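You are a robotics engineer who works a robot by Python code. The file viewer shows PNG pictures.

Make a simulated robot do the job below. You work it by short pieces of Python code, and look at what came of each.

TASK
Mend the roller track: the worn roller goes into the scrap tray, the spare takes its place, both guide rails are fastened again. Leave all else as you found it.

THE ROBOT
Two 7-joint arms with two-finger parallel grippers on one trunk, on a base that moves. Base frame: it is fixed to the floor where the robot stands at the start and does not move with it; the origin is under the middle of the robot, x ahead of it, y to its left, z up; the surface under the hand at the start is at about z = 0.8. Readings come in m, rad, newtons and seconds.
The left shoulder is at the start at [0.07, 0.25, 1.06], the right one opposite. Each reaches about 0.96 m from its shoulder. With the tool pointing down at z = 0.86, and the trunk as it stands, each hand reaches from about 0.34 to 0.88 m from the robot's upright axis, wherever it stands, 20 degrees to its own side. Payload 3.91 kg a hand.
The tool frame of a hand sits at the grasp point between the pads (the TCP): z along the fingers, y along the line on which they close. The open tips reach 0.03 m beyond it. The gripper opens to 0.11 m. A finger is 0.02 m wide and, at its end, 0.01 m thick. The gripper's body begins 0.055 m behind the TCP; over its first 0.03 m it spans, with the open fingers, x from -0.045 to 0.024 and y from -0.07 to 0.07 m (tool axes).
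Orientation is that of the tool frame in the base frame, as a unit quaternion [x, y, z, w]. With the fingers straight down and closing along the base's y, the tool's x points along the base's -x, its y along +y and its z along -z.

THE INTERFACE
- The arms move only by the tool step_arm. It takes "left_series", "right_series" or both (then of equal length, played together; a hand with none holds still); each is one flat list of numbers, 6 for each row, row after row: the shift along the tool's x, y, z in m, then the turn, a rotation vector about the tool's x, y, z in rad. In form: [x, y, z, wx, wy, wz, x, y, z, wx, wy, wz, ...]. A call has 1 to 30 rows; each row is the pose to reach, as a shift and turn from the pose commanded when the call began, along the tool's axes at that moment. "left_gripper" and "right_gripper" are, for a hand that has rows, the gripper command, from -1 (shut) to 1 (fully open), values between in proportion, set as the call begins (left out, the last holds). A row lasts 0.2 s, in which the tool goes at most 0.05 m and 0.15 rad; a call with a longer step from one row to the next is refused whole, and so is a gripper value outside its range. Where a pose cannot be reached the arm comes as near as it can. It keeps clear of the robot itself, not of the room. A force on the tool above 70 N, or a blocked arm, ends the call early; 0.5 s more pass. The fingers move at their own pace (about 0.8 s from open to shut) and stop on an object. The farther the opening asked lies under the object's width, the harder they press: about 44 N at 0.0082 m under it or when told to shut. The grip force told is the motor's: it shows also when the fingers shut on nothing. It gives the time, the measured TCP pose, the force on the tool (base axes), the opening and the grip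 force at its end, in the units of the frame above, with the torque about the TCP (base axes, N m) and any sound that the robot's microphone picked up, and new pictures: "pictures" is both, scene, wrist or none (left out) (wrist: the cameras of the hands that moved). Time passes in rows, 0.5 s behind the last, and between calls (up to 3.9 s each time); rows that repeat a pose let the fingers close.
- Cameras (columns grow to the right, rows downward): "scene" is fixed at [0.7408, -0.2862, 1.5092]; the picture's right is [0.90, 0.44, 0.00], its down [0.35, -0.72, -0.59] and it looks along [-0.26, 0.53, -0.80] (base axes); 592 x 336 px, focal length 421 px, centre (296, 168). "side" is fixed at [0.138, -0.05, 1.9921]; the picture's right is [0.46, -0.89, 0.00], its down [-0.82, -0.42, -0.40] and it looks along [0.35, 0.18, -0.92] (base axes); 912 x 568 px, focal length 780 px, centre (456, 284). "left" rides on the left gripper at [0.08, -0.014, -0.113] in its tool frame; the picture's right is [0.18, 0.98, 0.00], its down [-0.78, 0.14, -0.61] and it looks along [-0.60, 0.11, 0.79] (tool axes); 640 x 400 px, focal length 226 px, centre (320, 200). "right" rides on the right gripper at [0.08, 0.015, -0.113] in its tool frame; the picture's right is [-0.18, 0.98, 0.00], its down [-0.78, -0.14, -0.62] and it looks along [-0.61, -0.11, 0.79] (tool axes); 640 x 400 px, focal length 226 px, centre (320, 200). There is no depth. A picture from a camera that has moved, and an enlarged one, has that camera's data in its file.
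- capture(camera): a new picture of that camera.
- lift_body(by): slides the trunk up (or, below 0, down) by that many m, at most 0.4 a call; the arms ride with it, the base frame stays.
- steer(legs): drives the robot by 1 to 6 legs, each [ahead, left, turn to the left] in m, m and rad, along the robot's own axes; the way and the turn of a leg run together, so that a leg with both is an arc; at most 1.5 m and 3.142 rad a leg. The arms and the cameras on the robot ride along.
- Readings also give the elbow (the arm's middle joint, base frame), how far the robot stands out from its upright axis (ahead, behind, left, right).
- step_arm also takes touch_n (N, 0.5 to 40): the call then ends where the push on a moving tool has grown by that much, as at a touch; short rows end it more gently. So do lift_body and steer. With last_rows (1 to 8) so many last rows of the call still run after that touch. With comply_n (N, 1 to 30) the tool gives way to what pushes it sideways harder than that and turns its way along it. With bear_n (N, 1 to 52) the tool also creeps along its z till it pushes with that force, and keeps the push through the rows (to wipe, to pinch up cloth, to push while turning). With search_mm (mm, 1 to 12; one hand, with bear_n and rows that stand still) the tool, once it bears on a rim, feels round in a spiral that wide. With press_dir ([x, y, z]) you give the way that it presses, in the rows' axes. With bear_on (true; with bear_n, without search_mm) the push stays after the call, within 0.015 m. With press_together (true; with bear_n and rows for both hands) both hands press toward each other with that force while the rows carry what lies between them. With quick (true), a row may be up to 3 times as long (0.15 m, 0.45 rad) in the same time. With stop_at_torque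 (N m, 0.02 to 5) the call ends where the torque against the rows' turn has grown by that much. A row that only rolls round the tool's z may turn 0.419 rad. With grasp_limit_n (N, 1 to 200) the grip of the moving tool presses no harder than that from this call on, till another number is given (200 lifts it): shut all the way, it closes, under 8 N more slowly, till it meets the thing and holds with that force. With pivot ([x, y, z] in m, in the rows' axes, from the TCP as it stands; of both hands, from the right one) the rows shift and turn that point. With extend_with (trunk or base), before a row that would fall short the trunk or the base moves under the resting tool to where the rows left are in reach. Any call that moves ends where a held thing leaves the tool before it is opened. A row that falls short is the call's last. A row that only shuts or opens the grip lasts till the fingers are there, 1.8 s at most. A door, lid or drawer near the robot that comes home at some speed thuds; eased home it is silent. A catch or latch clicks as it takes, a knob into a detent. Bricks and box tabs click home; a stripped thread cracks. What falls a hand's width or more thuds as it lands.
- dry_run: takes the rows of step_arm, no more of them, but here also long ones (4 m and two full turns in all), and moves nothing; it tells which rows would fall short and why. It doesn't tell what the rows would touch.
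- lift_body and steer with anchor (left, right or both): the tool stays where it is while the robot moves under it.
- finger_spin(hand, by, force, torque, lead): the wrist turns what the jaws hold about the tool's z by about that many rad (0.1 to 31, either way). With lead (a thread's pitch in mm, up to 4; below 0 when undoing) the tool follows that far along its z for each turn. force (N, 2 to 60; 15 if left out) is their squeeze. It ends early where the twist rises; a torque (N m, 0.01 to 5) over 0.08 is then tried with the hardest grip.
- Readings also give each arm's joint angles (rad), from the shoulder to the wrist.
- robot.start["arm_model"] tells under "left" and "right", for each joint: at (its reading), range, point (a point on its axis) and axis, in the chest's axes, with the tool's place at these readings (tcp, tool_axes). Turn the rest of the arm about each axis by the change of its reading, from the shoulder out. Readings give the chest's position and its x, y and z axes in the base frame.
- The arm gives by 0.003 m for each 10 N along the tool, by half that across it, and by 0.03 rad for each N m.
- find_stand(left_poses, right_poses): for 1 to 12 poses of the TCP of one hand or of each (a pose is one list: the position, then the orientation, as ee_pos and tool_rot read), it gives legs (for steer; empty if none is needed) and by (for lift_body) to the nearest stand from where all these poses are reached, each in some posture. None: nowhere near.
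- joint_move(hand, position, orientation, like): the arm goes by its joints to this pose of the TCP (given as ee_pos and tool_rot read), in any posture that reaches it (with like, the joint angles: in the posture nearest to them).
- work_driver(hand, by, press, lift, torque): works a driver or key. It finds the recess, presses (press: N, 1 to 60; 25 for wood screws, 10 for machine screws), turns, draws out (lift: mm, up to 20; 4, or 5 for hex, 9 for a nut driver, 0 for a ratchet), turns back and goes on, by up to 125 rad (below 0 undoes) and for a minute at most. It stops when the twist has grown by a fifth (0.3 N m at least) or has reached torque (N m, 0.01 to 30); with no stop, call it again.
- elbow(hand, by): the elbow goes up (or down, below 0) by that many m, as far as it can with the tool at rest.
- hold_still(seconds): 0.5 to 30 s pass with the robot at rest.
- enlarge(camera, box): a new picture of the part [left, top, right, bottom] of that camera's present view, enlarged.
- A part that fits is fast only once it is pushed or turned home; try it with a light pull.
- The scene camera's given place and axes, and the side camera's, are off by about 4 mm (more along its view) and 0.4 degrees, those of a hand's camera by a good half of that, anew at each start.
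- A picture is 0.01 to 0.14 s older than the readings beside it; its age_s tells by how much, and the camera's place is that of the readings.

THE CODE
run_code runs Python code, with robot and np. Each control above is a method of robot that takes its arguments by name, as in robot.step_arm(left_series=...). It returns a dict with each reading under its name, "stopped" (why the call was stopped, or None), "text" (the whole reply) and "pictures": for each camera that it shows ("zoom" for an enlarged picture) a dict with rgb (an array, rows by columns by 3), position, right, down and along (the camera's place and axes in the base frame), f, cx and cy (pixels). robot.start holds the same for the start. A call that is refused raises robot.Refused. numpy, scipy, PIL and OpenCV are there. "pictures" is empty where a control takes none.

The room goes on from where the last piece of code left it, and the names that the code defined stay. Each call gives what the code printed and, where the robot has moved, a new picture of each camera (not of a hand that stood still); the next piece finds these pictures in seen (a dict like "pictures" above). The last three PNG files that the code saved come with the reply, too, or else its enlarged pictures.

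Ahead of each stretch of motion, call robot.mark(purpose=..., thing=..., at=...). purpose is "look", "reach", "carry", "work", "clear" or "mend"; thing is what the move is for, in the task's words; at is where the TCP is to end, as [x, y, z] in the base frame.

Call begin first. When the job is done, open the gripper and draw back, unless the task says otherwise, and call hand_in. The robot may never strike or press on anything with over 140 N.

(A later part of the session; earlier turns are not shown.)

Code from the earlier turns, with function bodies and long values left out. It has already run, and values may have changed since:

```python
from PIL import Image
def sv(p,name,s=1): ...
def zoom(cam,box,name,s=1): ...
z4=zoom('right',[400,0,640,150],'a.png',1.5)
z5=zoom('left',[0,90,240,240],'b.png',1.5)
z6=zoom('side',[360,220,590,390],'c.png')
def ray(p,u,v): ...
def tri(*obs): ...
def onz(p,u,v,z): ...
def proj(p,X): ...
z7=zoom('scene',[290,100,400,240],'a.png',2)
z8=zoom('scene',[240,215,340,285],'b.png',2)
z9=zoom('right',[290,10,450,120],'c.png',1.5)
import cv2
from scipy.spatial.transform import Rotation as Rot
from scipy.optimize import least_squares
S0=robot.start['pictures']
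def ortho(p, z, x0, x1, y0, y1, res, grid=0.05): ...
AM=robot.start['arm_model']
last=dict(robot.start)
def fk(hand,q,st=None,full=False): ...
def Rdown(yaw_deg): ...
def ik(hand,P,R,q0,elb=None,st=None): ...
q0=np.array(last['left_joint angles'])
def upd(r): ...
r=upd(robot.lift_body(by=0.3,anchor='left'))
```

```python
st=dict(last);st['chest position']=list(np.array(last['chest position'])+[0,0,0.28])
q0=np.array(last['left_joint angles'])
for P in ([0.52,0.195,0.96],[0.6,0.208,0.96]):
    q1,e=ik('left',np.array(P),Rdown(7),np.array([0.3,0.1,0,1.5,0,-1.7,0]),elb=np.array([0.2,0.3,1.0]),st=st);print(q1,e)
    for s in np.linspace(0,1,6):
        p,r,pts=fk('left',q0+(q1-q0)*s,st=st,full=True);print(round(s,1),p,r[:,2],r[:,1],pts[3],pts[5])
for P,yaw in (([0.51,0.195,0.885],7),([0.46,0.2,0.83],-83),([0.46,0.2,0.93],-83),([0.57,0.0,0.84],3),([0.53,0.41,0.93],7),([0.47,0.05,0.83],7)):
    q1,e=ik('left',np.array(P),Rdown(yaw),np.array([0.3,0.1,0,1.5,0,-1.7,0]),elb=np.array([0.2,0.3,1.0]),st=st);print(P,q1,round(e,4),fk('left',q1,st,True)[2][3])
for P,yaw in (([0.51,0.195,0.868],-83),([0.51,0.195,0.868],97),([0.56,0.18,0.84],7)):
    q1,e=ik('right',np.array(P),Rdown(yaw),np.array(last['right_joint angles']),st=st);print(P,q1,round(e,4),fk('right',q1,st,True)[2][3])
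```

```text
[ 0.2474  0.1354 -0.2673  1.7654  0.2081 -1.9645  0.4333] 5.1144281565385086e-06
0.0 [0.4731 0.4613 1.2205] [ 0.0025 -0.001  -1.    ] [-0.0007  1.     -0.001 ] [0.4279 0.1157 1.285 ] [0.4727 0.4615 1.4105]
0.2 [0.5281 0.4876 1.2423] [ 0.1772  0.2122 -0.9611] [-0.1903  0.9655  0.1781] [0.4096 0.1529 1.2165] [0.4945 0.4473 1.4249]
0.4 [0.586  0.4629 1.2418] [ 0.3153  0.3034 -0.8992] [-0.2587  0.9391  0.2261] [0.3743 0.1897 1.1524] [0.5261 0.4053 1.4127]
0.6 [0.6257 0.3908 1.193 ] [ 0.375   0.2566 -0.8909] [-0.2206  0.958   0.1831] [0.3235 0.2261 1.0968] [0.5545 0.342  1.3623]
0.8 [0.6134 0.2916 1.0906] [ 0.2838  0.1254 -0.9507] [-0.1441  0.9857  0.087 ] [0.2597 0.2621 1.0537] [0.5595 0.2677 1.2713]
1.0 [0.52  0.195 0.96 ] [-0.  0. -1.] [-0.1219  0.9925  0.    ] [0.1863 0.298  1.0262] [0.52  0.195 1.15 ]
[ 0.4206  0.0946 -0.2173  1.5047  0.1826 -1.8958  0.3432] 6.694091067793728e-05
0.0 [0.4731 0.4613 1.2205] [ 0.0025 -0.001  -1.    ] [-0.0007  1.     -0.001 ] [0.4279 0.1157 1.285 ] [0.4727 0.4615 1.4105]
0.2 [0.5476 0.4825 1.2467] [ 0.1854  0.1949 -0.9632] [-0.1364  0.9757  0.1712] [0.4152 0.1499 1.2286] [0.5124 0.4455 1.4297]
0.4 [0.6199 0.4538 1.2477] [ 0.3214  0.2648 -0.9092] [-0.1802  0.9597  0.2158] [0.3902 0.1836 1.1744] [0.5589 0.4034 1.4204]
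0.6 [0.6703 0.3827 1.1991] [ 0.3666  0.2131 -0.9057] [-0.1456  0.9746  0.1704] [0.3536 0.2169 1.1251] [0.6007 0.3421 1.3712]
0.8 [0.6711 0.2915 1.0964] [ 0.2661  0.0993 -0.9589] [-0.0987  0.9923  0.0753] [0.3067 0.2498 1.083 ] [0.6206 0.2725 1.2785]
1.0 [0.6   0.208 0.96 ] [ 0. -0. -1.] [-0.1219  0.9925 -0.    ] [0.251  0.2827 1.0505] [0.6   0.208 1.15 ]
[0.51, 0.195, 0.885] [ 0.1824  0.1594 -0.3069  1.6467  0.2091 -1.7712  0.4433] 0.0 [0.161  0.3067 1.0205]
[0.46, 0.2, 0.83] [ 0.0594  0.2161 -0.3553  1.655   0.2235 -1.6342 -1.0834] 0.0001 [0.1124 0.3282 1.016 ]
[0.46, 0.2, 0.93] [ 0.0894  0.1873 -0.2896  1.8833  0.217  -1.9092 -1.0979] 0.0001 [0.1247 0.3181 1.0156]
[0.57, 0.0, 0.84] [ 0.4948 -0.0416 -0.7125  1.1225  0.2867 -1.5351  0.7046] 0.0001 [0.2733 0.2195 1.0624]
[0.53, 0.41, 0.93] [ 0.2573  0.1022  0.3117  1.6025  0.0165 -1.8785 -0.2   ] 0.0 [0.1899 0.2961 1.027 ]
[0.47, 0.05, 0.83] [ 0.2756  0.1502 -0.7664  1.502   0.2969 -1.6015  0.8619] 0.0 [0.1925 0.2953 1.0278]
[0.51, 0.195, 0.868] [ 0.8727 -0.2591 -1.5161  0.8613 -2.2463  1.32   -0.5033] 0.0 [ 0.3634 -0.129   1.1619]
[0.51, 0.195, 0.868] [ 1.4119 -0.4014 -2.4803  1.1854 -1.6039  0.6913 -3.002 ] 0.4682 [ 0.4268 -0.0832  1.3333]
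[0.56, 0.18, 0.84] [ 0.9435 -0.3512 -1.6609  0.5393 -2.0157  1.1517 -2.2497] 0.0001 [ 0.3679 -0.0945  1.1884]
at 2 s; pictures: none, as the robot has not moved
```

```python
def az(p,u,v):
    o,d=ray(p,u,v);return o[:2],d[:2]/np.linalg.norm(d[:2])
def x2(a,b):
    t=np.linalg.solve(np.c_[a[1],-b[1]],b[0]-a[0]);return a[0]+a[1]*t[0]
print('casing/wall',x2(az(S0['side'],22,0),az(S0['left'],640,245)),x2(az(S0['side'],110,125),az(S0['left'],530,172)))
print('corner',x2(az(S0['side'],315,0),az(S0['scene'],570,5)))
print('table corner',tri((S0['side'],206,292),(S0['left'],433,60)))
st=dict(last);st['chest position']=list(np.array(last['chest position'])+[0,0,0.26])
for P in ([0.52,0.195,0.94],[0.6,0.208,0.94]):
  for yaw in (7,-30,45):
   for ey in (0.15,0.22,0.3):
    q1,e=ik('left',np.array(P),Rdown(yaw),np.array([0.3,0.1,0,1.5,0,-1.7,0]),elb=np.array([0.2,ey,1.0]),st=st)
    ys=[];zs=[]
    for s in np.linspace(0,1,41):
        p,r,pts=fk('left',q0+(q1-q0)*s,st=st,full=True)
        ys.append(max((p+r@[0,0.07,0.03])[1],(p+r@[0,0.075,-0.1])[1],pts[5][1]+0.06));zs.append(p[2])
    print(P,yaw,ey,q1,round(e,4),round(max(ys),3),round(min(zs),3))
```

```text
casing/wall [0.4473 0.5963] [0.4493 0.5982]
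corner [0.892  0.6074]
table corner (array([0.4075, 0.5786, 0.7476]), [0.0026, 0.0026])
[0.52, 0.195, 0.94] 7 0.15 [ 0.2123 -0.2495  0.0846  1.7654 -0.2818 -1.949  -0.0162] 0.0 0.537 0.94
[0.52, 0.195, 0.94] 7 0.22 [ 0.2123 -0.0626 -0.0842  1.7654 -0.0473 -1.982   0.1988] 0.0 0.547 0.94
[0.52, 0.195, 0.94] 7 0.3 [ 0.2501  0.145  -0.2767  1.7654  0.2205 -1.9622  0.4447] 0.0 0.562 0.94
[0.52, 0.195, 0.94] -30 0.15 [ 0.2123 -0.2495  0.0846  1.7654 -0.2818 -1.949  -0.662 ] 0.0 0.537 0.94
[0.52, 0.195, 0.94] -30 0.22 [ 0.2123 -0.0626 -0.0842  1.7654 -0.0473 -1.982  -0.447 ] 0.0 0.548 0.94
[0.52, 0.195, 0.94] -30 0.3 [ 0.2501  0.145  -0.2767  1.7654  0.2205 -1.9622 -0.2011] 0.0 0.563 0.94
[0.52, 0.195, 0.94] 45 0.15 [ 0.2123 -0.2495  0.0846  1.7654 -0.2818 -1.949   0.647 ] 0.0 0.536 0.94
[0.52, 0.195, 0.94] 45 0.22 [ 0.2123 -0.0626 -0.0843  1.7654 -0.0473 -1.982   0.862 ] 0.0 0.546 0.94
[0.52, 0.195, 0.94] 45 0.3 [ 0.2501  0.145  -0.2767  1.7654  0.2205 -1.9622  1.108 ] 0.0 0.56 0.94
[0.6, 0.208, 0.94] 7 0.15 [ 0.4107 -0.2264  0.1554  1.5047 -0.2821 -1.8785 -0.0208] 0.0001 0.537 0.94
[0.6, 0.208, 0.94] 7 0.22 [ 0.4004 -0.0735 -0.0223  1.5047 -0.0626 -1.9068  0.1507] 0.0001 0.546 0.94
[0.6, 0.208, 0.94] 7 0.3 [ 0.4223  0.102  -0.2261  1.5047  0.1934 -1.8943  0.3517] 0.0001 0.557 0.94
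[0.6, 0.208, 0.94] -30 0.15 [ 0.4107 -0.2264  0.1554  1.5047 -0.2821 -1.8785 -0.6666] 0.0001 0.537 0.94
[0.6, 0.208, 0.94] -30 0.22 [ 0.4004 -0.0735 -0.0223  1.5047 -0.0626 -1.9068 -0.4951] 0.0001 0.546 0.94
[0.6, 0.208, 0.94] -30 0.3 [ 0.4223  0.102  -0.2261  1.5047  0.1934 -1.8943 -0.2941] 0.0001 0.558 0.94
[0.6, 0.208, 0.94] 45 0.15 [ 0.4107 -0.2264  0.1554  1.5047 -0.2821 -1.8785  0.6425] 0.0001 0.537 0.94
[0.6, 0.208, 0.94] 45 0.22 [ 0.4004 -0.0735 -0.0223  1.5047 -0.0626 -1.9068  0.8139] 0.0001 0.545 0.94
[0.6, 0.208, 0.94] 45 0.3 [ 0.4223  0.102  -0.2261  1.5047  0.1934 -1.8943  1.0149] 0.0001 0.556 0.94
at 2 s; pictures: none, as the robot has not moved
```

```python
r1a=zoom('right',[380,0,640,130],'x.png')
robot.mark(purpose='reach',thing='thumb nut of the guide rail',at=[0.477,0.461,1.198])
r=upd(robot.lift_body(by=0.26));print(r['text'])
s1=zoom('scene',[265,95,385,235],'a.png',2)
s2=zoom('side',[340,225,590,390],'b.png',1.3)
l1=zoom('left',[120,10,300,130],'c.png',1.8)
```

```text
clock: 5.5
left_ee_pos: [0.4766, 0.4621, 1.1977]
left_tool_rot: [0.0, 1.0, 0.001, -0.001]
left_contact_force: [0.5, 0.3, 0.0]
left_ft_torque: [0.01, 0.01, 0.0]
left_finger_gap: 0.1098
left_grasp_force: 0.0
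left_joint angles: [1.223, -0.387, 1.176, 1.991, -1.365, -1.929, -1.501]
left_elbow: [0.428, 0.1147, 1.2666]
right_ee_pos: [0.6001, -0.0435, 1.3489]
right_tool_rot: [0.0, 1.0, 0.0, 0.0]
right_contact_force: [0.1, 0.7, 0.4]
right_ft_torque: [0.01, 0.01, -0.04]
right_finger_gap: 0.11
right_grasp_force: 0.0
right_joint angles: [1.593, 0.319, -1.192, 1.527, -1.567, 1.957, -1.929]
right_elbow: [0.4534, -0.356, 1.4039]
trunk travel left (down, up): [-0.822, 0.118]
robot x, y, heading: [-0.0017, 0.0027, -0.002]
stands out: [0.652, 0.29, 0.532, 0.438]
chest position: [0.0068, 0.0001, 1.3866]
chest axes: [[1.0, 0.0, -0.0047], [0.0, 1.0, -0.0001], [0.0047, 0.0001, 1.0]]
at 6 s; pictures: scene, right, left, side, a.png, b.png, c.png
```

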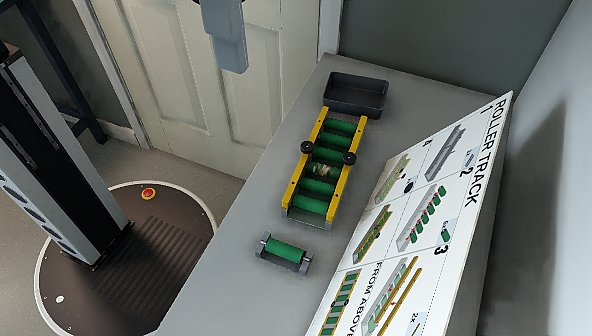

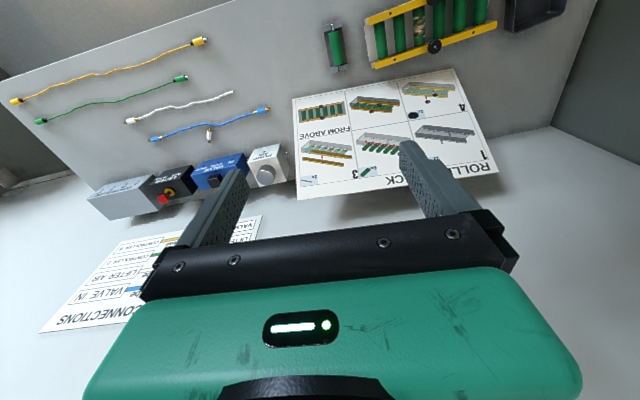

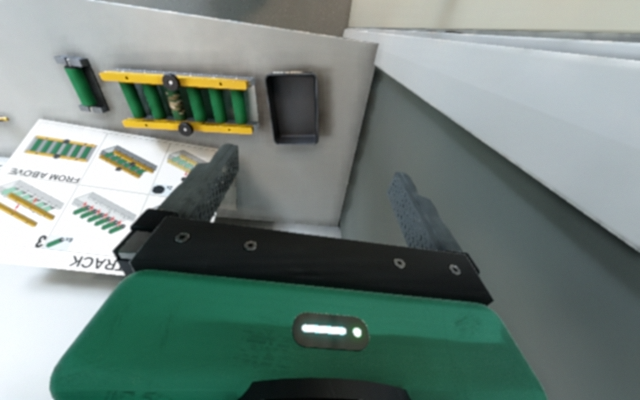

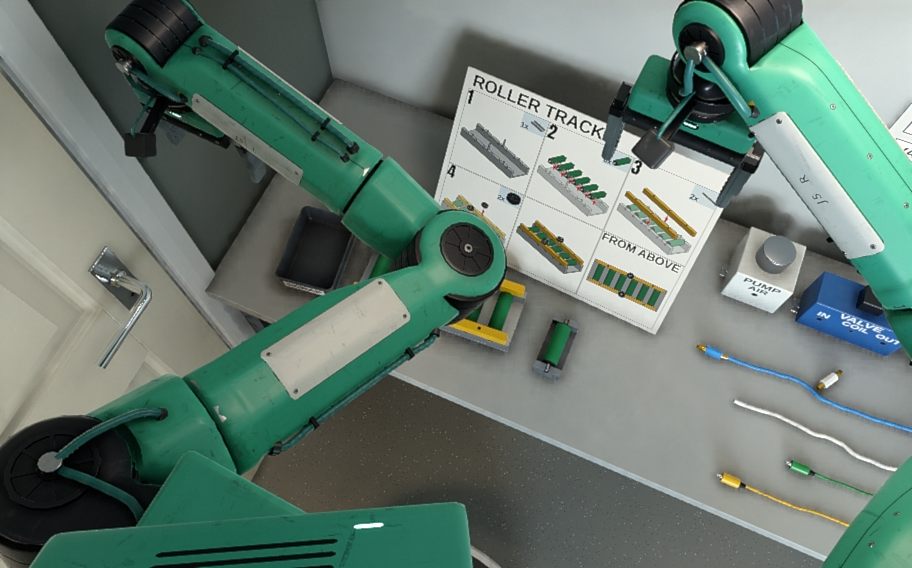

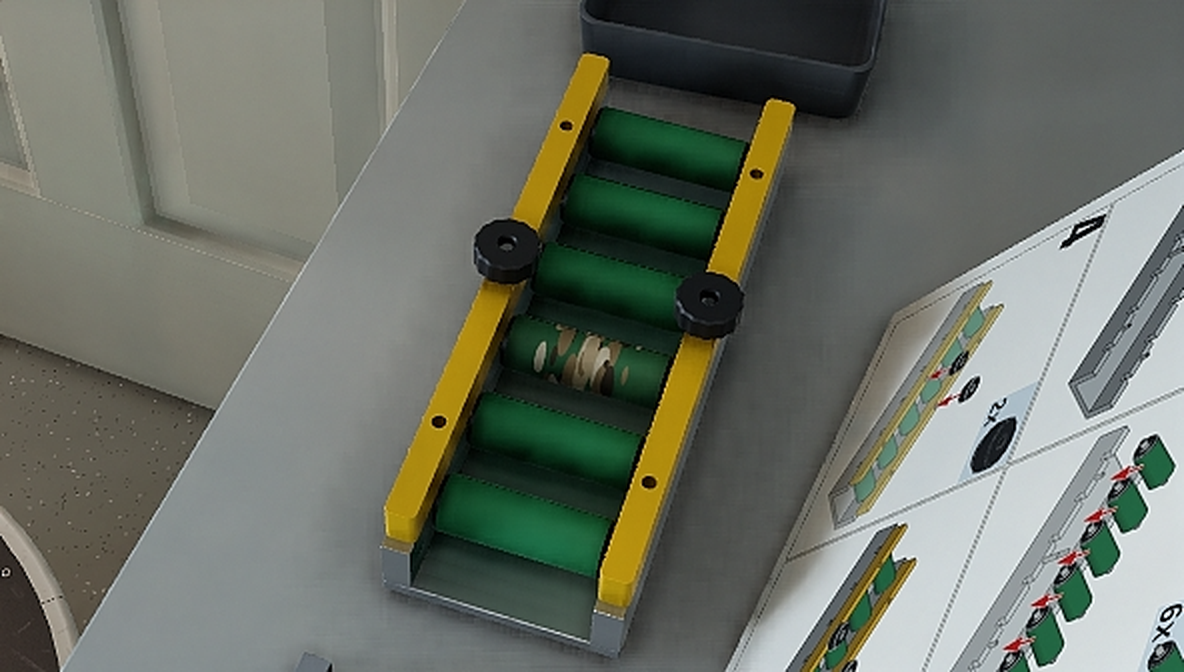

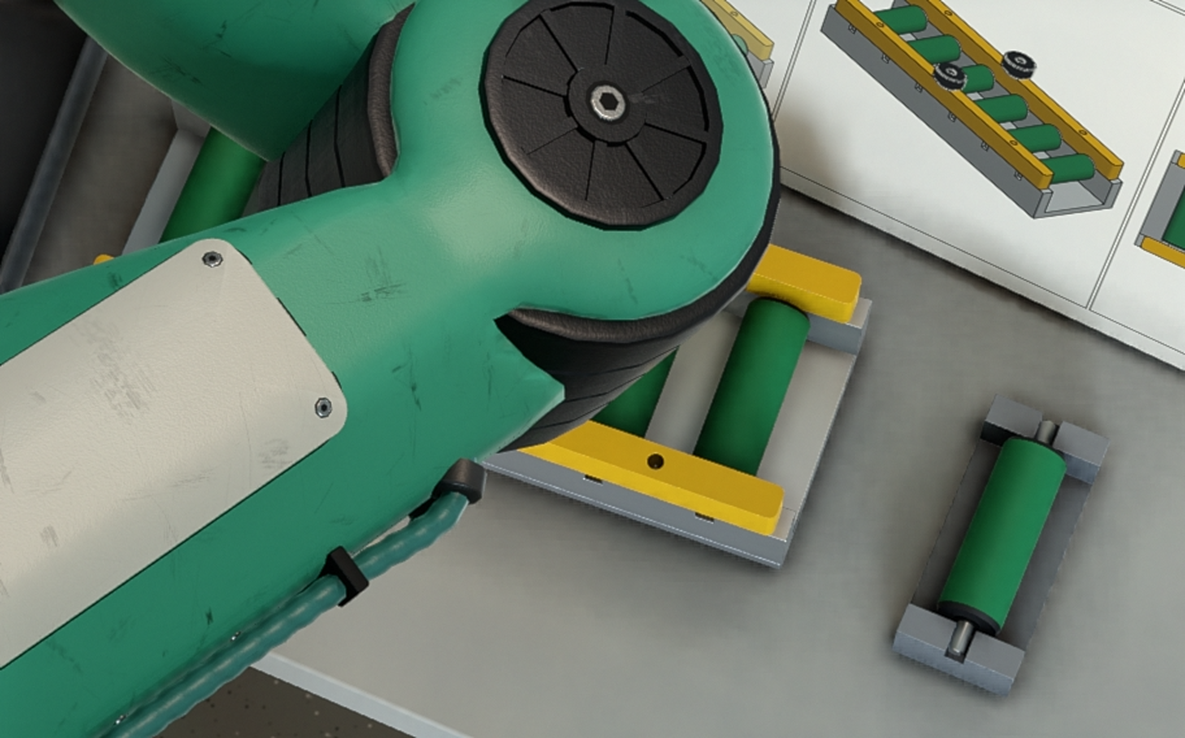

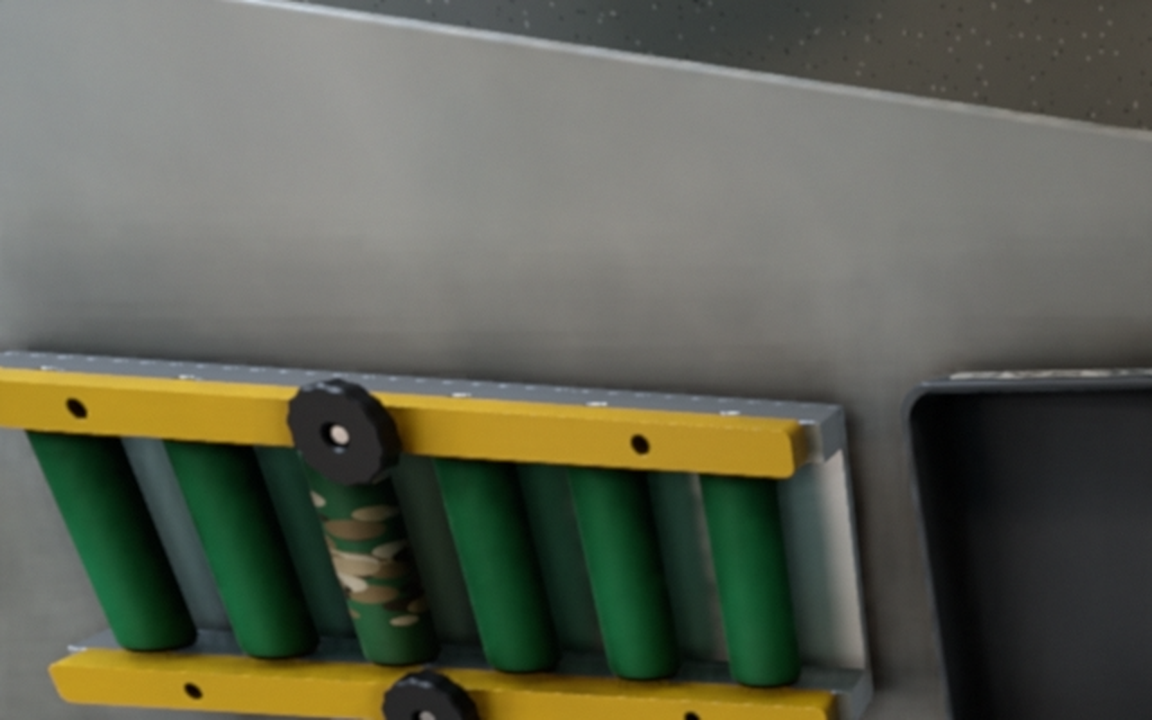

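```python
print('near nut',tri((z5,42/1.5,207/1.5),(s1,507/2,243/2),(l1,336/1.8,435/1.8)))
q0=np.array(last['left_joint angles'])
P=np.array([0.519,0.197,0.938])
q1,e=ik('left',P,Rdown(7),np.array([0.3,0.1,0,1.5,0,-1.7,0]),elb=np.array([0.2,0.235,1.0]));print(q1,e)
robot.mark(purpose='reach',thing='near thumb nut',at=P.tolist())
r=upd(robot.joint_move(hand='left',position=P.tolist(),orientation=Rot.from_matrix(Rdown(7)).as_quat().tolist(),like=q1.tolist()));print(r['text'])
```

```text
near nut (array([0.5258, 0.1987, 0.8656]), [0.0017, 0.0019, 0.0007])
[ 0.2075 -0.0239 -0.116   1.7695  0.0007 -1.9781  0.2407] 2.390265683382964e-05
clock: 7.5
left_ee_pos: [0.4493, 0.512, 1.2171]
left_tool_rot: [0.194, 0.965, 0.166, -0.065]
left_contact_force: [-3.0, -22.0, 8.5]
left_ft_torque: [0.32, -0.16, -0.12]
left_finger_gap: 0.0994
left_grasp_force: 0.0
left_joint angles: [0.939, -0.244, 0.859, 2.046, -1.262, -1.918, -1.873]
left_elbow: [0.393, 0.1674, 1.1685]
right_ee_pos: [0.5983, -0.0478, 1.3512]
right_tool_rot: [0.001, 1.0, 0.001, 0.0]
right_contact_force: [0.2, 0.8, 0.3]
right_ft_torque: [0.0, 0.01, 0.01]
right_finger_gap: 0.11
right_grasp_force: 0.1
right_joint angles: [1.595, 0.314, -1.194, 1.522, -1.569, 1.957, -1.929]
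right_elbow: [0.4524, -0.3551, 1.4052]
trunk travel left (down, up): [-0.821, 0.119]
robot x, y, heading: [0.0046, -0.0018, -0.001]
stands out: [0.651, 0.29, 0.58, 0.44]
chest position: [0.005, -0.0045, 1.3885]
chest axes: [[1.0, -0.0015, -0.0035], [0.0016, 1.0, 0.0029], [0.0034, -0.003, 1.0]]
stops so far: 1, the hardest at 84 N
stopped (left hand): the force on the tool passed its limit at 84 N (the readings are from after the stop); the commanded pose is now the measured one
at 7 s; hardest force stop 84 N; pictures: scene, right, left, side
```

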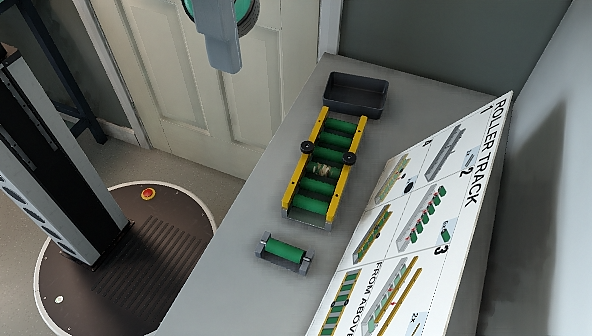

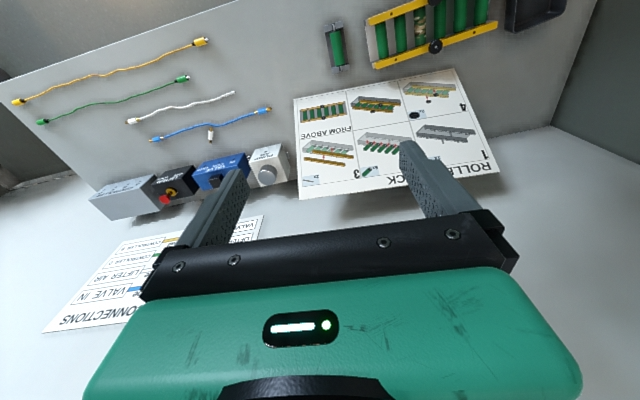

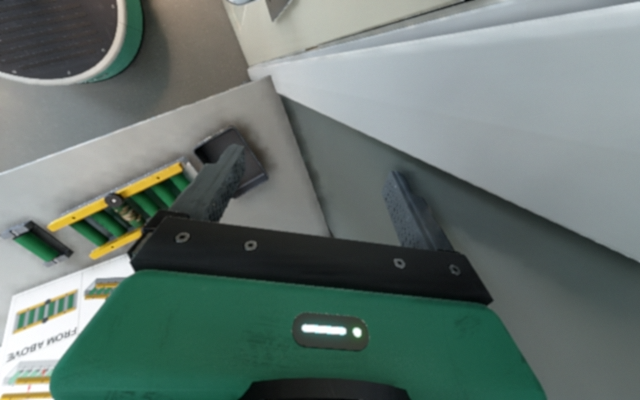

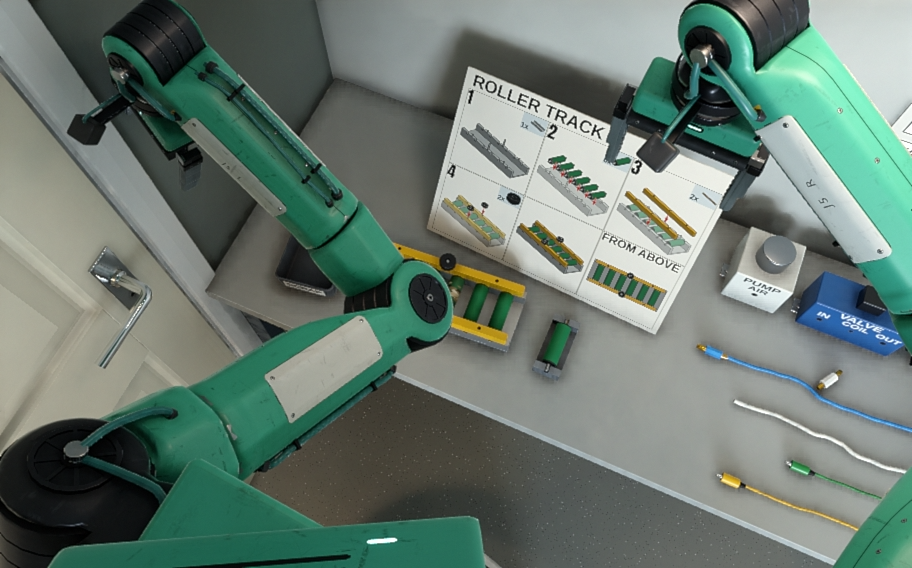

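```python
from scipy.spatial.transform import Slerp
def meas(h): return np.array(last[h+'_ee_pos']),Rot.from_quat(last[h+'_tool_rot']).as_matrix()
cmd={h:meas(h) for h in('left','right')}
def path(h,wps,step=0.035,rstep=0.12,ease=True):
    P=[cmd[h][0]]+[np.array(w[0],float) for w in wps];Rs=[cmd[h][1]]+[w[1] for w in wps]
    c=[0]
    for i in range(1,len(P)):
        a=np.linalg.norm(Rot.from_matrix(Rs[i-1].T@Rs[i]).as_rotvec())
        st=wps[i-1][2] if len(wps[i-1])>2 else step
        c.append(c[-1]+max(np.linalg.norm(P[i]-P[i-1])/st,a/rstep,1e-6))
    c=np.array(c);L=c[-1]
    if ease and L>2:
        n=int(np.ceil(L))+1;w=np.ones(n);w[0]=w[-1]=0.5
    else:
        n=max(1,int(np.ceil(L-1e-6)));w=np.ones(n)
    s=np.minimum(np.cumsum(w)/w.sum()*L,L)
    sl=Slerp(c,Rot.from_matrix(Rs));P=np.array(P)
    return [(np.array([np.interp(t,c,P[:,k]) for k in range(3)]),sl(t).as_matrix()) for t in s]
def rows(h,poses):
    p0,R0=cmd[h];out=[]
    for p,R in poses: out+=list(R0.T@(p-p0))+list(Rot.from_matrix(R0.T@R).as_rotvec())
    return [float(x) for x in out]
def brief(r,h):
    p,R=meas(h)
    yaw=np.degrees(np.arctan2(-R[0,1],R[1,1]))
    print('t',r['clock'],h,p,'cmd',cmd[h][0],'yaw %.2f'%yaw,'z',R[:2,2],'F',r[h+'_contact_force'],'T',r[h+'_ft_torque'],'gap',r[h+'_finger_gap'],'g',r[h+'_grasp_force'],'elb',r[h+'_elbow'])
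    for l in r['text'].split('\n'):
        if not l.startswith(('left_','right_','clock','trunk','robot x','stands','chest')) or 'mean' in l: print('   ',l)
def play(h,poses,grip=None,**kw):
    a={h+'_series':rows(h,poses)}
    if grip is not None: a[h+'_gripper']=float(grip)
    r=upd(robot.step_arm(**a,**kw))
    cmd[h]=meas(h) if (r['stopped'] or 'measured one' in r['text']) else poses[-1]
    brief(r,h);return r
def go(h,wps,grip=None,step=0.035,rstep=0.12,hold=0,ease=True,**kw):
    ps=path(h,wps,step,rstep,ease);ps+= [ps[-1]]*hold
    return play(h,ps,grip,**kw)
def dry(h,wps,step=0.035,rstep=0.12):
    ps=path(h,wps,step,rstep);print(len(ps),robot.dry_run(**{h+'_series':rows(h,ps)})['text'])
def G(w): return w/0.055-1
Rc=cmd['left'][1]
wA=[([0.48,0.44,1.15],Rc),([0.52,0.33,0.98],Rdown(0)),([0.522,0.198,0.93],Rdown(7))]
dry('left',wA)
dry('left',[([0.522,0.198,0.93],Rdown(7))])
dry('left',[([0.52,0.40,0.97],Rdown(0)),([0.522,0.198,0.93],Rdown(7))])
```

```text
14 left hand would fall short: row 3, 4, 5, 6, 7, 8, 9, 10, 11, 12, 13, 14 (row 3: the arm would meet the robot's body; short by 0.019 m and 0.0 rad; another posture of the arm reaches the last pose; with extend_with the robot looks for a place from which the rows are in reach)
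14 left hand would fall short: row 3, 4, 5, 6, 7, 8, 9, 10, 11, 12, 13, 14 (row 3: the arm would meet the robot's body; short by 0.01 m and 0.017 rad; another posture of the arm reaches the last pose; with extend_with the robot looks for a place from which the rows are in reach)
15 left hand would fall short: row 5, 7, 8, 9, 10, 11, 12, 13, 14, 15 (row 5: the arm would meet the robot's body; short by 0.034 m and 0.07 rad; another posture of the arm reaches the last pose; with extend_with the robot looks for a place from which the rows are in reach)
at 7 s; pictures: scene, side
```

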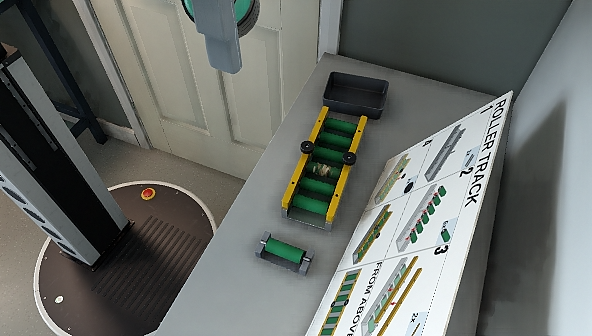

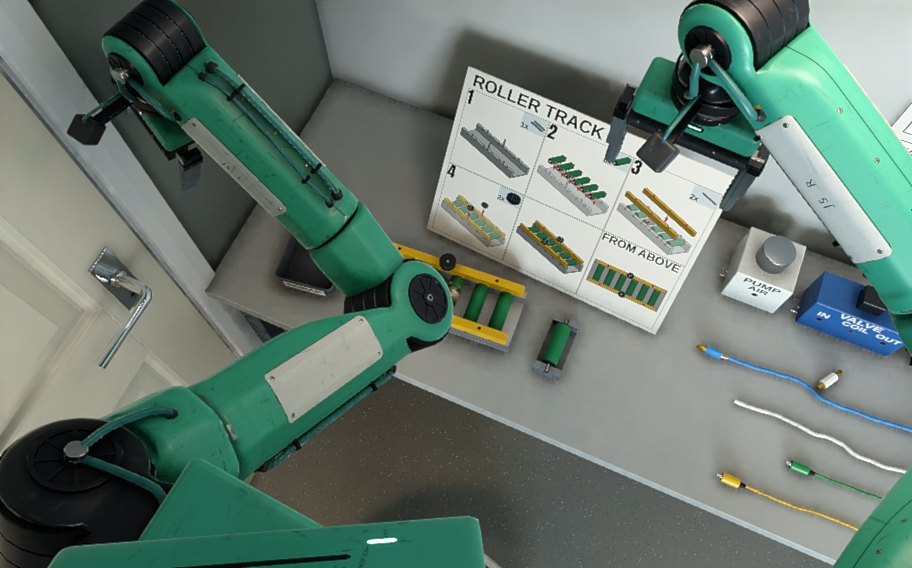

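```python
def sim(h,poses,q=None):
    q=np.array(last[h+'_joint angles'] if q is None else q,float);out=[]
    for P,R in poses:
        for it in range(12):
            p,r=fk(h,q);e=np.r_[P-p,Rot.from_matrix(R@r.T).as_rotvec()]
            J=np.zeros((6,7))
            for i in range(7):
                d=np.zeros(7);d[i]=1e-5;p2,r2=fk(h,q+d);J[:,i]=np.r_[p2-p,Rot.from_matrix(r2@r.T).as_rotvec()]/1e-5
            q=q+np.linalg.pinv(J)@e*(0.3 if it<6 else 1)
        out.append(q.copy())
    return np.array(out)
print(sim('left',path('left',wA))[:5])
q0=np.array(last['left_joint angles'])
for P1,ey in (([0.522,0.198,0.93],0.235),([0.60,0.22,0.95],0.2)):
    q1,e=ik('left',np.array(P1),Rdown(7),np.array([0.3,0.1,0,1.5,0,-1.7,0]),elb=np.array([0.2,ey,1.0]))
    w=[fk('left',q0+(q1-q0)*s) for s in np.linspace(0,1,7)[1:]]
    for p,R in w: print(p,R[:,2],(p+R@[0,0.065,0.03])[1])
    print(sim('left',path('left',w))[::2]);dry('left',w)
print((cmd['left'][0]+Rc@[0,0.06,0.03]))
```

```text
[[ 0.913  -0.284   0.8537  2.0388 -1.2557 -1.8978 -1.8233]
 [ 0.8697 -0.3519  0.8433  2.037  -1.2435 -1.8639 -1.7468]
 [ 0.8278 -0.4161  0.8323  2.0267 -1.2326 -1.8266 -1.6678]
 [ 0.8011 -0.4669  0.8474  2.0051 -1.2101 -1.8019 -1.5683]
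 [ 0.7884 -0.5051  0.8881  1.9768 -1.1702 -1.7873 -1.4538]]
[0.5001 0.5    1.2118] [ 0.0661  0.4205 -0.905 ] 0.568938568328661
[0.5487 0.4654 1.187 ] [ 0.1721  0.4247 -0.8889] 0.5351921011993221
[0.5832 0.4123 1.1432] [ 0.238   0.3651 -0.9002] 0.4826463965975188
[0.5946 0.3455 1.0814] [ 0.2397  0.2584 -0.9359] 0.41573575362941423
[0.5756 0.2718 1.0073] [ 0.161   0.1282 -0.9787] 0.3400667148949901
[0.522 0.198 0.93 ] [ 0.  0. -1.] 0.26251667989039706
[[ 0.9353 -0.2703  0.8541  2.0258 -1.232  -1.8757 -1.7832]
 [ 0.9197 -0.3598  0.8414  1.9759 -1.1333 -1.724  -1.5013]
 [ 0.8864 -0.4588  0.8482  1.9259 -1.0645 -1.6123 -1.2849]
 [ 0.8463 -0.5516  0.8696  1.8827 -1.018  -1.5385 -1.1216]
 [ 0.8039 -0.6351  0.9015  1.8411 -0.9835 -1.489  -0.9877]
 [ 0.7566 -0.712   0.9401  1.8129 -0.9757 -1.4705 -0.8762]
 [ 0.7093 -0.7793  0.9825  1.7823 -0.9741 -1.458  -0.7699]
 [ 0.6611 -0.8376  1.0291  1.7504 -0.9792 -1.455  -0.6675]]
16 left hand would fall short: row 6 (row 6: the arm would meet the robot's body; short by 0.034 m and 0.052 rad; another posture of the arm reaches the last pose; with extend_with the robot looks for a place from which the rows are in reach)
[0.5086 0.4975 1.2092] [ 0.0533  0.392  -0.9185] 0.5658679696516847
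[0.5642 0.4631 1.1839] [ 0.1425  0.3798 -0.9141] 0.5323775355244648
[0.6064 0.4134 1.1431] [ 0.1932  0.3185 -0.9281] 0.48323972085549316
[0.6291 0.3528 1.0878] [ 0.1904  0.2229 -0.9562] 0.42241194498120743
[0.6277 0.2865 1.0216] [ 0.1256  0.1109 -0.9859] 0.35446755645086914
[0.6  0.22 0.95] [ 0.0001  0.     -1.    ] 0.2845167167366848
[[ 0.9388 -0.2686  0.8554  2.0157 -1.2351 -1.8823 -1.7882]
 [ 0.9422 -0.3439  0.8499  1.9287 -1.1468 -1.7573 -1.525 ]
 [ 0.9312 -0.4218  0.8624  1.8447 -1.087  -1.662  -1.3085]
 [ 0.9122 -0.4956  0.8889  1.7671 -1.0455 -1.5932 -1.124 ]
 [ 0.8881 -0.5618  0.926   1.6938 -1.0168 -1.5457 -0.9605]
 [ 0.8568 -0.6217  0.97    1.6311 -1.0077 -1.5228 -0.8117]
 [ 0.8219 -0.673   1.0171  1.5722 -1.0098 -1.5117 -0.6682]
 [ 0.7963 -0.7028  1.0562  1.5212 -1.008  -1.5054 -0.5616]]
15 every row is in reach
[0.4712 0.5745 1.2067]
at 7 s; pictures: scene, side
```

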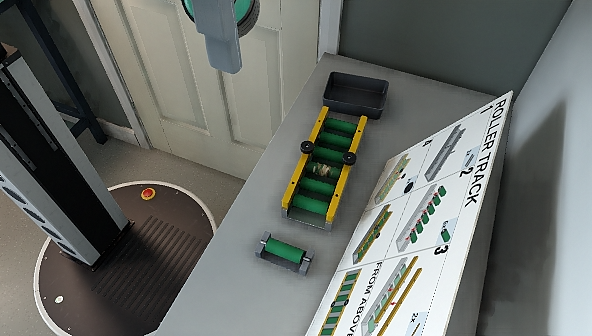

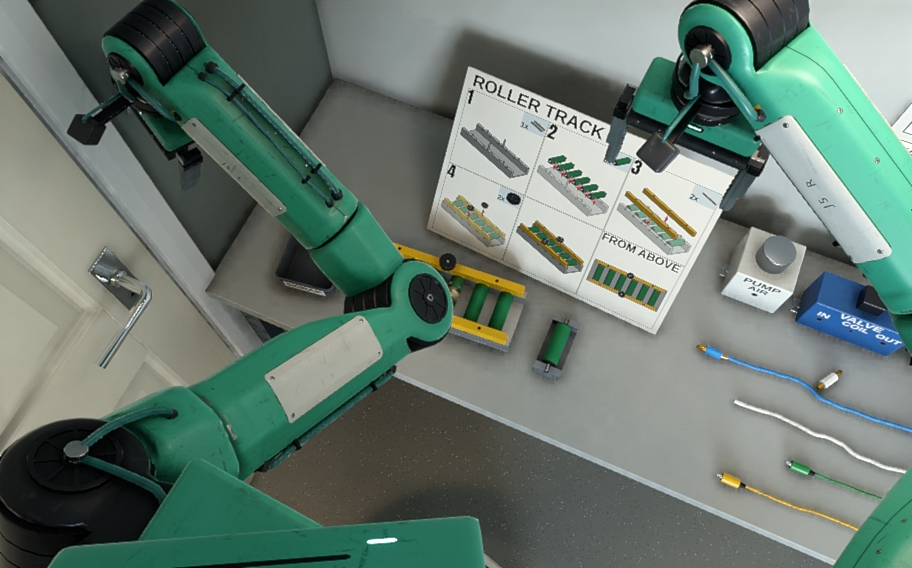

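```python
p0=cmd['left'][0]
w2=[(p0+[0.0,-0.014,0],Rc,0.014)]+[(w[0][0]+[0,-0.012,0],w[0][1])]+w[1:-1]+[([0.604,0.21,0.935],Rdown(7))]
ps=path('left',w2)
t=robot.dry_run(left_series=rows('left',ps))['text'];print(t)
if 'every row' in t:
    robot.mark(purpose='mend',thing='left hand off the wall, on to the far thumb nut',at=[0.604,0.21,0.935])
    r=play('left',ps,grip=G(0.05))
    print(r['left_joint angles'],r['robot x, y, heading'],r['chest position'])
```

```text
every row is in reach
t 11.8 left [0.6077 0.2219 0.9278] cmd [0.604 0.21  0.935] yaw 7.45 z [-0.0012  0.018 ] F [0.3, -0.5, -0.2] T [0.01, -0.01, -0.02] gap 0.0504 g 0.1 elb [0.2433, 0.1771, 1.0333]
    left joints allow a turn about the tool's z of: [3.84, 0.0]
    stops so far: 1, the hardest at 84 N
[0.41, -0.185, 0.145, 1.477, -0.255, -1.854, 0.0] [0.0046, -0.0023, -0.001] [0.0055, -0.0015, 1.3861]
at 12 s; pictures: scene, left, side
```

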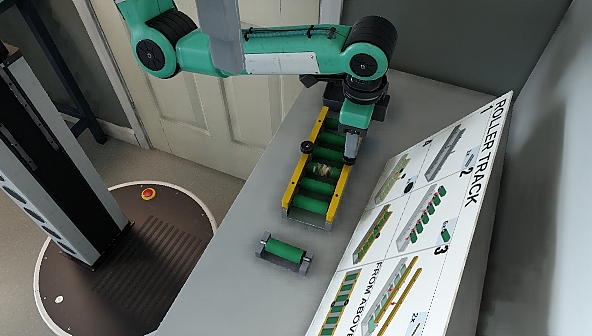

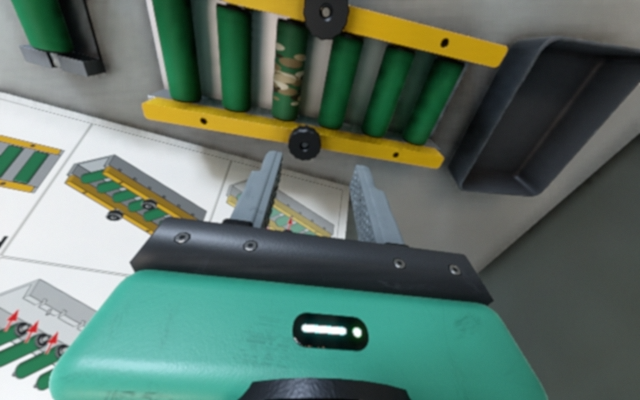

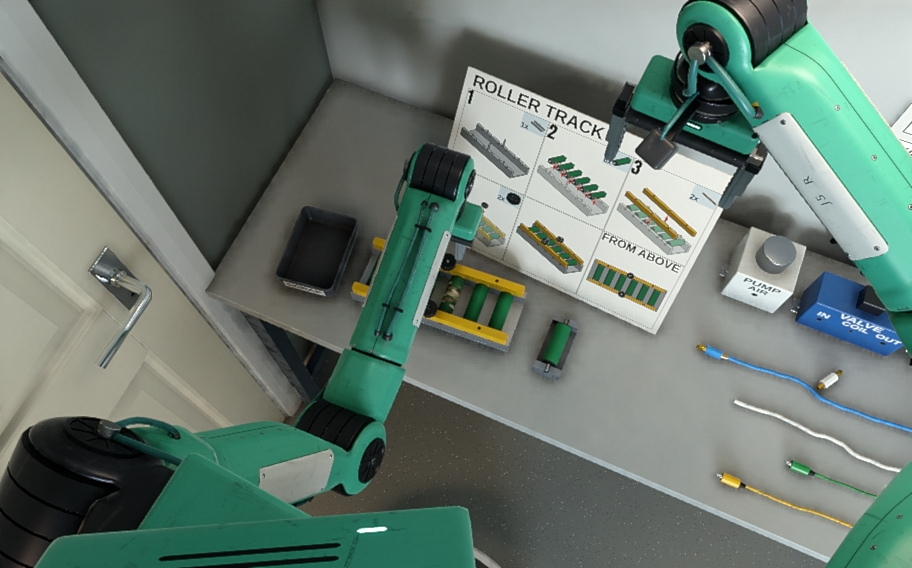

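```python
print(r['text'])
r=robot.capture(camera='left');print(r.keys());print(r['text']);l2=r['pictures']['left'];print({a:b for a,b in l2.items() if a!='rgb'})
print({a:b for a,b in seen['left'].items() if a!='rgb'})
l2a=zoom('left',[180,0,460,175],'a.png',2)
l2b=zoom('left',[250,110,380,191],'b.png',1.5)
```

```text
clock: 11.8
left_ee_pos: [0.6077, 0.2219, 0.9278]
left_tool_rot: [-0.065, 0.998, 0.009, 0.0]
left_contact_force: [0.3, -0.5, -0.2]
left_ft_torque: [0.01, -0.01, -0.02]
left_finger_gap: 0.0504
left_grasp_force: 0.1
left_joint angles: [0.41, -0.185, 0.145, 1.477, -0.255, -1.854, 0.0]
left_elbow: [0.2433, 0.1771, 1.0333]
right_ee_pos: [0.5993, -0.0466, 1.3518]
right_tool_rot: [0.001, 1.0, 0.0, 0.0]
right_contact_force: [-0.6, 0.0, -0.2]
right_ft_torque: [-0.01, 0.01, 0.03]
right_finger_gap: 0.11
right_grasp_force: 0.1
right_joint angles: [1.597, 0.318, -1.192, 1.524, -1.566, 1.958, -1.93]
right_elbow: [0.4528, -0.3613, 1.4073]
left joints allow a turn about the tool's z of: [3.84, 0.0]
trunk travel left (down, up): [-0.821, 0.119]
robot x, y, heading: [0.0046, -0.0023, -0.001]
stands out: [0.654, 0.29, 0.319, 0.438]
chest position: [0.0055, -0.0015, 1.3861]
chest axes: [[1.0, -0.0025, -0.0042], [0.0025, 1.0, 0.0001], [0.0042, -0.0002, 1.0]]
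stops so far: 1, the hardest at 84 N
dict_keys(['stopped', 'text', 'taken', 'pictures'])
taken
{'position': array([0.5309, 0.1945, 1.0399]), 'right': array([-0.3058,  0.9519,  0.0179]), 'down': array([0.7519, 0.2299, 0.6179]), 'along': array([ 0.5841,  0.2025, -0.7861]), 'f': 226.0, 'cx': 320.0, 'cy': 200.0, 'age_s': 0.045}
{'position': array([0.5309, 0.1945, 1.0399]), 'right': array([-0.3058,  0.9519,  0.0179]), 'down': array([0.7519, 0.2299, 0.6179]), 'along': array([ 0.5841,  0.2025, -0.7861]), 'f': 226.0, 'cx': 320.0, 'cy': 200.0, 'age_s': 0.045}
at 12 s; pictures: a.png, b.png
```

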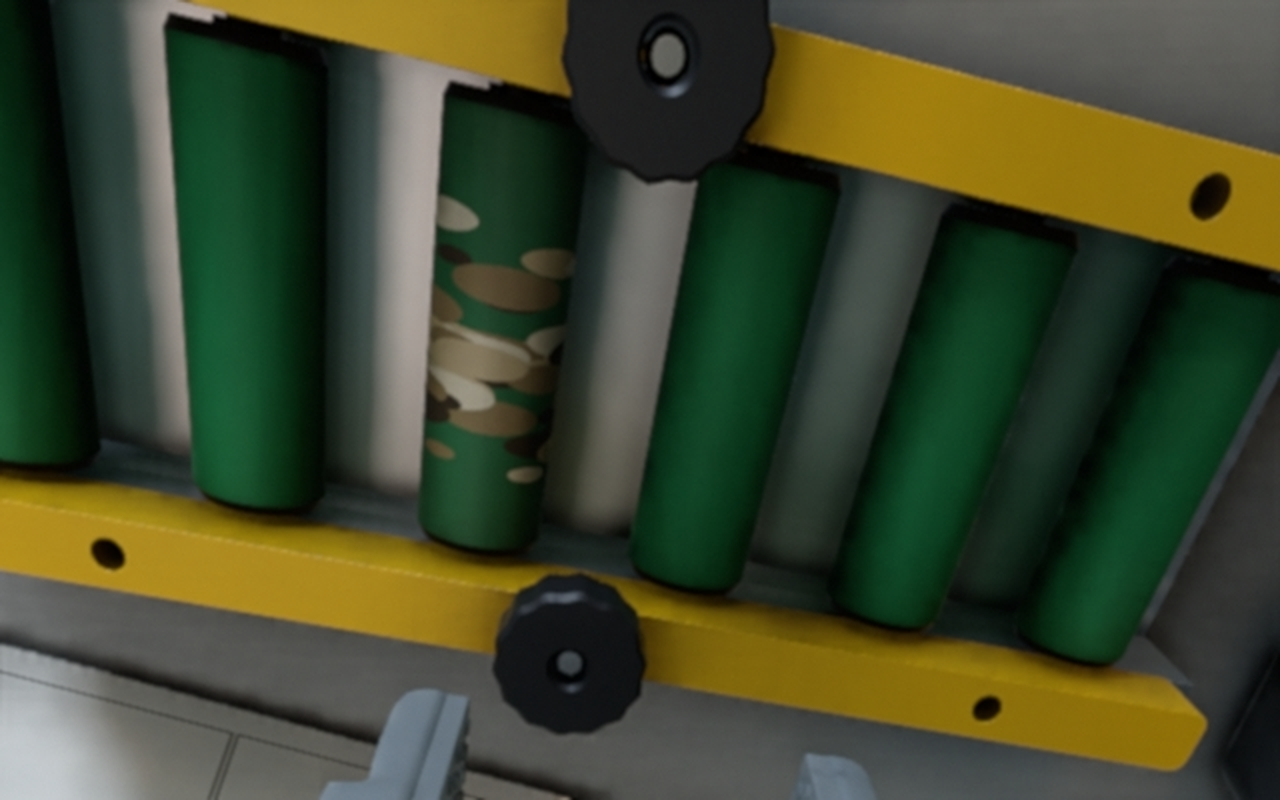

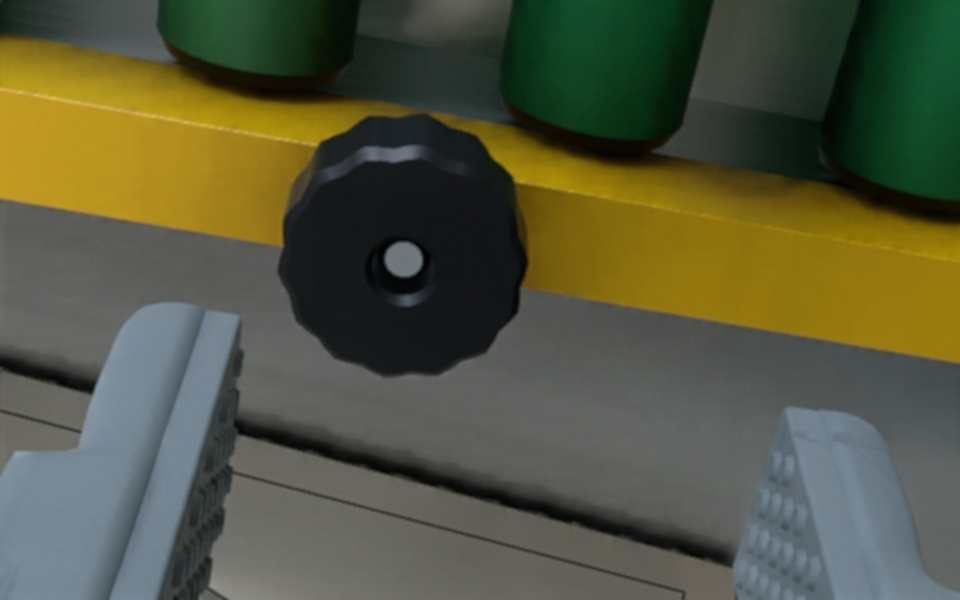

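```python
cmd['left']=meas('left')
r2=zoom('right',[350,0,510,100],'x.png'); s3=zoom('side',[340,225,590,390],'y.png')
def hole(p,u,v,rad=14):
    im=p['rgb'].astype(float)[...,0];u0,v0=int(u),int(v)
    a,b=max(v0-rad,0),max(u0-rad,0)
    sub=im[a:v0+rad+1,b:u0+rad+1]
    c=im[v0-1:v0+2,u0-1:u0+2].min();hi=np.percentile(sub,70)
    n,lab=cv2.connectedComponents((sub<(c+hi)/2).astype(np.uint8))
    k=lab[v0-a,u0-b];assert k>0
    yy,xx=np.nonzero(lab==k);return xx.mean()+b+0.5,yy.mean()+a+0.5
OB=[] # cam, shot id, picture, point, u, v
def add(cam,shot,p,name,u,v,s=1,auto=False):
    u/=s;v/=s
    if auto:
        u2,v2=hole(p,u,v);print(name,round(u2-u,1),round(v2-v,1),end='; ');u,v=u2,v2
    OB.append((cam,shot,p,name,u,v))
for n,u,v in(('Flo',529,203),('Fhi',204,95)): add('side',None,z6,n,u,v,1,True)
add('side',None,z6,'Fn',365,134);add('side',None,s2,'Nlo',655,461,1.3,True)
for n,u,v in(('Flo',649,482),('Fhi',756,174),('Nlo',439,421),('Nhi',566,125)): add('scene',None,s1,n,u,v,2,True)
add('scene',None,s1,'Fn',710,296,2);add('scene',None,s1,'Nn',506,243,2)
add('right','r0',z4,'Flo',264,383,1.5,True);add('right','r0',z4,'Fn',635,294,1.5);add('right','r0',z4,'Nlo',293,11,1.5)
add('left','l0',z5,'Flo',24,458,1.5,True);add('left','l0',z5,'Nhi',490,203,1.5,True);add('left','l0',z5,'Fn',283,504,1.5);add('left','l0',z5,'Nn',42,207,1.5)
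for n,u,v in(('Flo',193,691),('Nlo',77,408),('Nhi',640,444)): add('left','l1',l1,n,u,v,1.8,True)
add('left','l1',l1,'Nn',336,435,1.8)
for n,u,v in(('Flo',107,553),('Fhi',987,708),('Nhi',1210,196)): add('left','l2',l2a,n,u,v,2,True)
add('left','l2',l2a,'Nn',668,56,2);add('left','l2',l2b,'Fn',401,271,1.5)
def pt(T,n):
    x,y,a,w,d,zr,zn=T[:7]
    ex=np.array([np.cos(a),np.sin(a),0]);ey=np.array([-np.sin(a),np.cos(a),0])
    return np.array([x,y,zn if n[1:]=='n' else zr])+ex*w/2*(1 if n[0]=='F' else -1)+ey*d*{'lo':-1,'hi':1,'n':0}[n[1:]]
def corr(p,*ds):
    M=np.c_[p['right'],p['down'],p['along']];pos=np.array(p['position'],float)
    for d in ds:
        pos=pos+M@d[:3];M=M@Rot.from_rotvec(d[3:]).as_matrix()
    q=dict(p);q.update(position=pos,right=M[:,0],down=M[:,1],along=M[:,2]);return q
cams=['scene','side','left','right']
def BA():
    global T,CD,SD
    shots=sorted({o[1] for o in OB if o[1]})
    def un(x): return x[:7],{c:x[7+6*i:13+6*i] for i,c in enumerate(cams)},{s:x[31+6*i:37+6*i] for i,s in enumerate(shots)}
    def f(x):
        T,CD,SD=un(x);e=[]
        for c,s,p,n,u,v in OB: e+=list((proj(corr(p,CD[c],SD.get(s,np.zeros(6))),pt(T,n))-[u,v])/(1.2 if n[1]=='n' else 0.6))
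        for c in cams: e+=list(CD[c]/np.array([.003,.003,.005,.005,.005,.005])/(1 if c in('scene','side') else 0.6))
        for s in shots: e+=list(SD[s]/np.array([.0005]*3+[.001]*3))
        return np.array(e)
    x0=np.r_[0.566,0.203,0.12,0.084,0.084,0.85,0.866,np.zeros(24+6*len(shots))]
    s=least_squares(f,x0,x_scale=0.001);T,CD,SD=un(s.x)
    sd=np.sqrt(np.diag(np.linalg.inv(s.jac.T@s.jac)))
    print('\nT',T,'yaw',np.degrees(T[2]),'sd',sd[:7],'chi2',2*s.cost,len(OB)*2)
    for c in cams: print(c,CD[c])
    for k in shots: print(k,SD[k])
    print('Fn',pt(T,'Fn'),'Nn',pt(T,'Nn'))
BA()
# left camera in tool frame
def camtool(p,h='left',st=None):
    st=st or last;R=Rot.from_quat(st[h+'_tool_rot']).as_matrix()
    return R.T@(p['position']-st[h+'_ee_pos']),R.T@np.c_[p['right'],p['down'],p['along']]
print(camtool(l2));print(camtool(S0['left'],st=robot.start))
P,R=meas('left')
for u,v in((240,316),(785,408)):
    o,d=ray(corr(l2b,CD['left']),u/1.5,v/1.5);o=R.T@(o-P);d=R.T@d;print(o+d*(0.03-o[2])/d[2])
```

```text
Flo 0.8 0.7; Fhi 0.5 0.6; Nlo 0.7 0.7; Flo -0.1 0.2; Fhi 0.4 0.1; Nlo 0.1 0.4; Nhi 0.1 0.6; Flo 0.1 -0.1; Flo 0.1 0.1; Nhi 0.3 0.4; Flo 0.1 0.1; Nlo -0.1 0.3; Nhi 0.1 0.3; Flo 0.6 0.5; Fhi 0.0 0.1; Nhi 0.1 0.3; 
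T [0.5656 0.2044 0.1207 0.0858 0.0839 0.8526 0.8675] yaw 6.916073988548494 sd [0.0015 0.0013 0.0017 0.0002 0.0002 0.0018 0.0018] chi2 18.05276751055127 52
scene [-0.0013 -0.0005  0.0011  0.0027 -0.0035 -0.0005]
side [-0.0005 -0.0009  0.0001  0.0042 -0.0018  0.0022]
left [ 0.0003 -0.0006 -0.0004  0.0034 -0.0003 -0.0012]
right [-0.0003  0.001   0.0019 -0.0003 -0.0011  0.0017]
l0 [-0.0001  0.0001 -0.      0.0002  0.0004 -0.0005]
l1 [-0.     -0.     -0.0001  0.0002 -0.0003  0.0001]
l2 [ 0.0001 -0.0001  0.0002 -0.     -0.0001  0.0002]
r0 [-0.      0.0001  0.0001 -0.     -0.0001  0.0002]
Fn [0.6082 0.2096 0.8675] Nn [0.523  0.1993 0.8675]
(array([ 0.0796, -0.0152, -0.1125]), array([[ 0.1797, -0.7761, -0.6045],
       [ 0.9837,  0.1415,  0.1109],
       [-0.0004, -0.6146,  0.7889]]))
(array([ 0.078 , -0.0134, -0.1132]), array([[ 0.177 , -0.7771, -0.604 ],
       [ 0.9842,  0.1409,  0.1069],
       [ 0.0021, -0.6134,  0.7897]]))
[ 0.0076 -0.0279  0.03  ]
[0.0075 0.0245 0.03  ]
at 12 s; pictures: x.png, y.png
```

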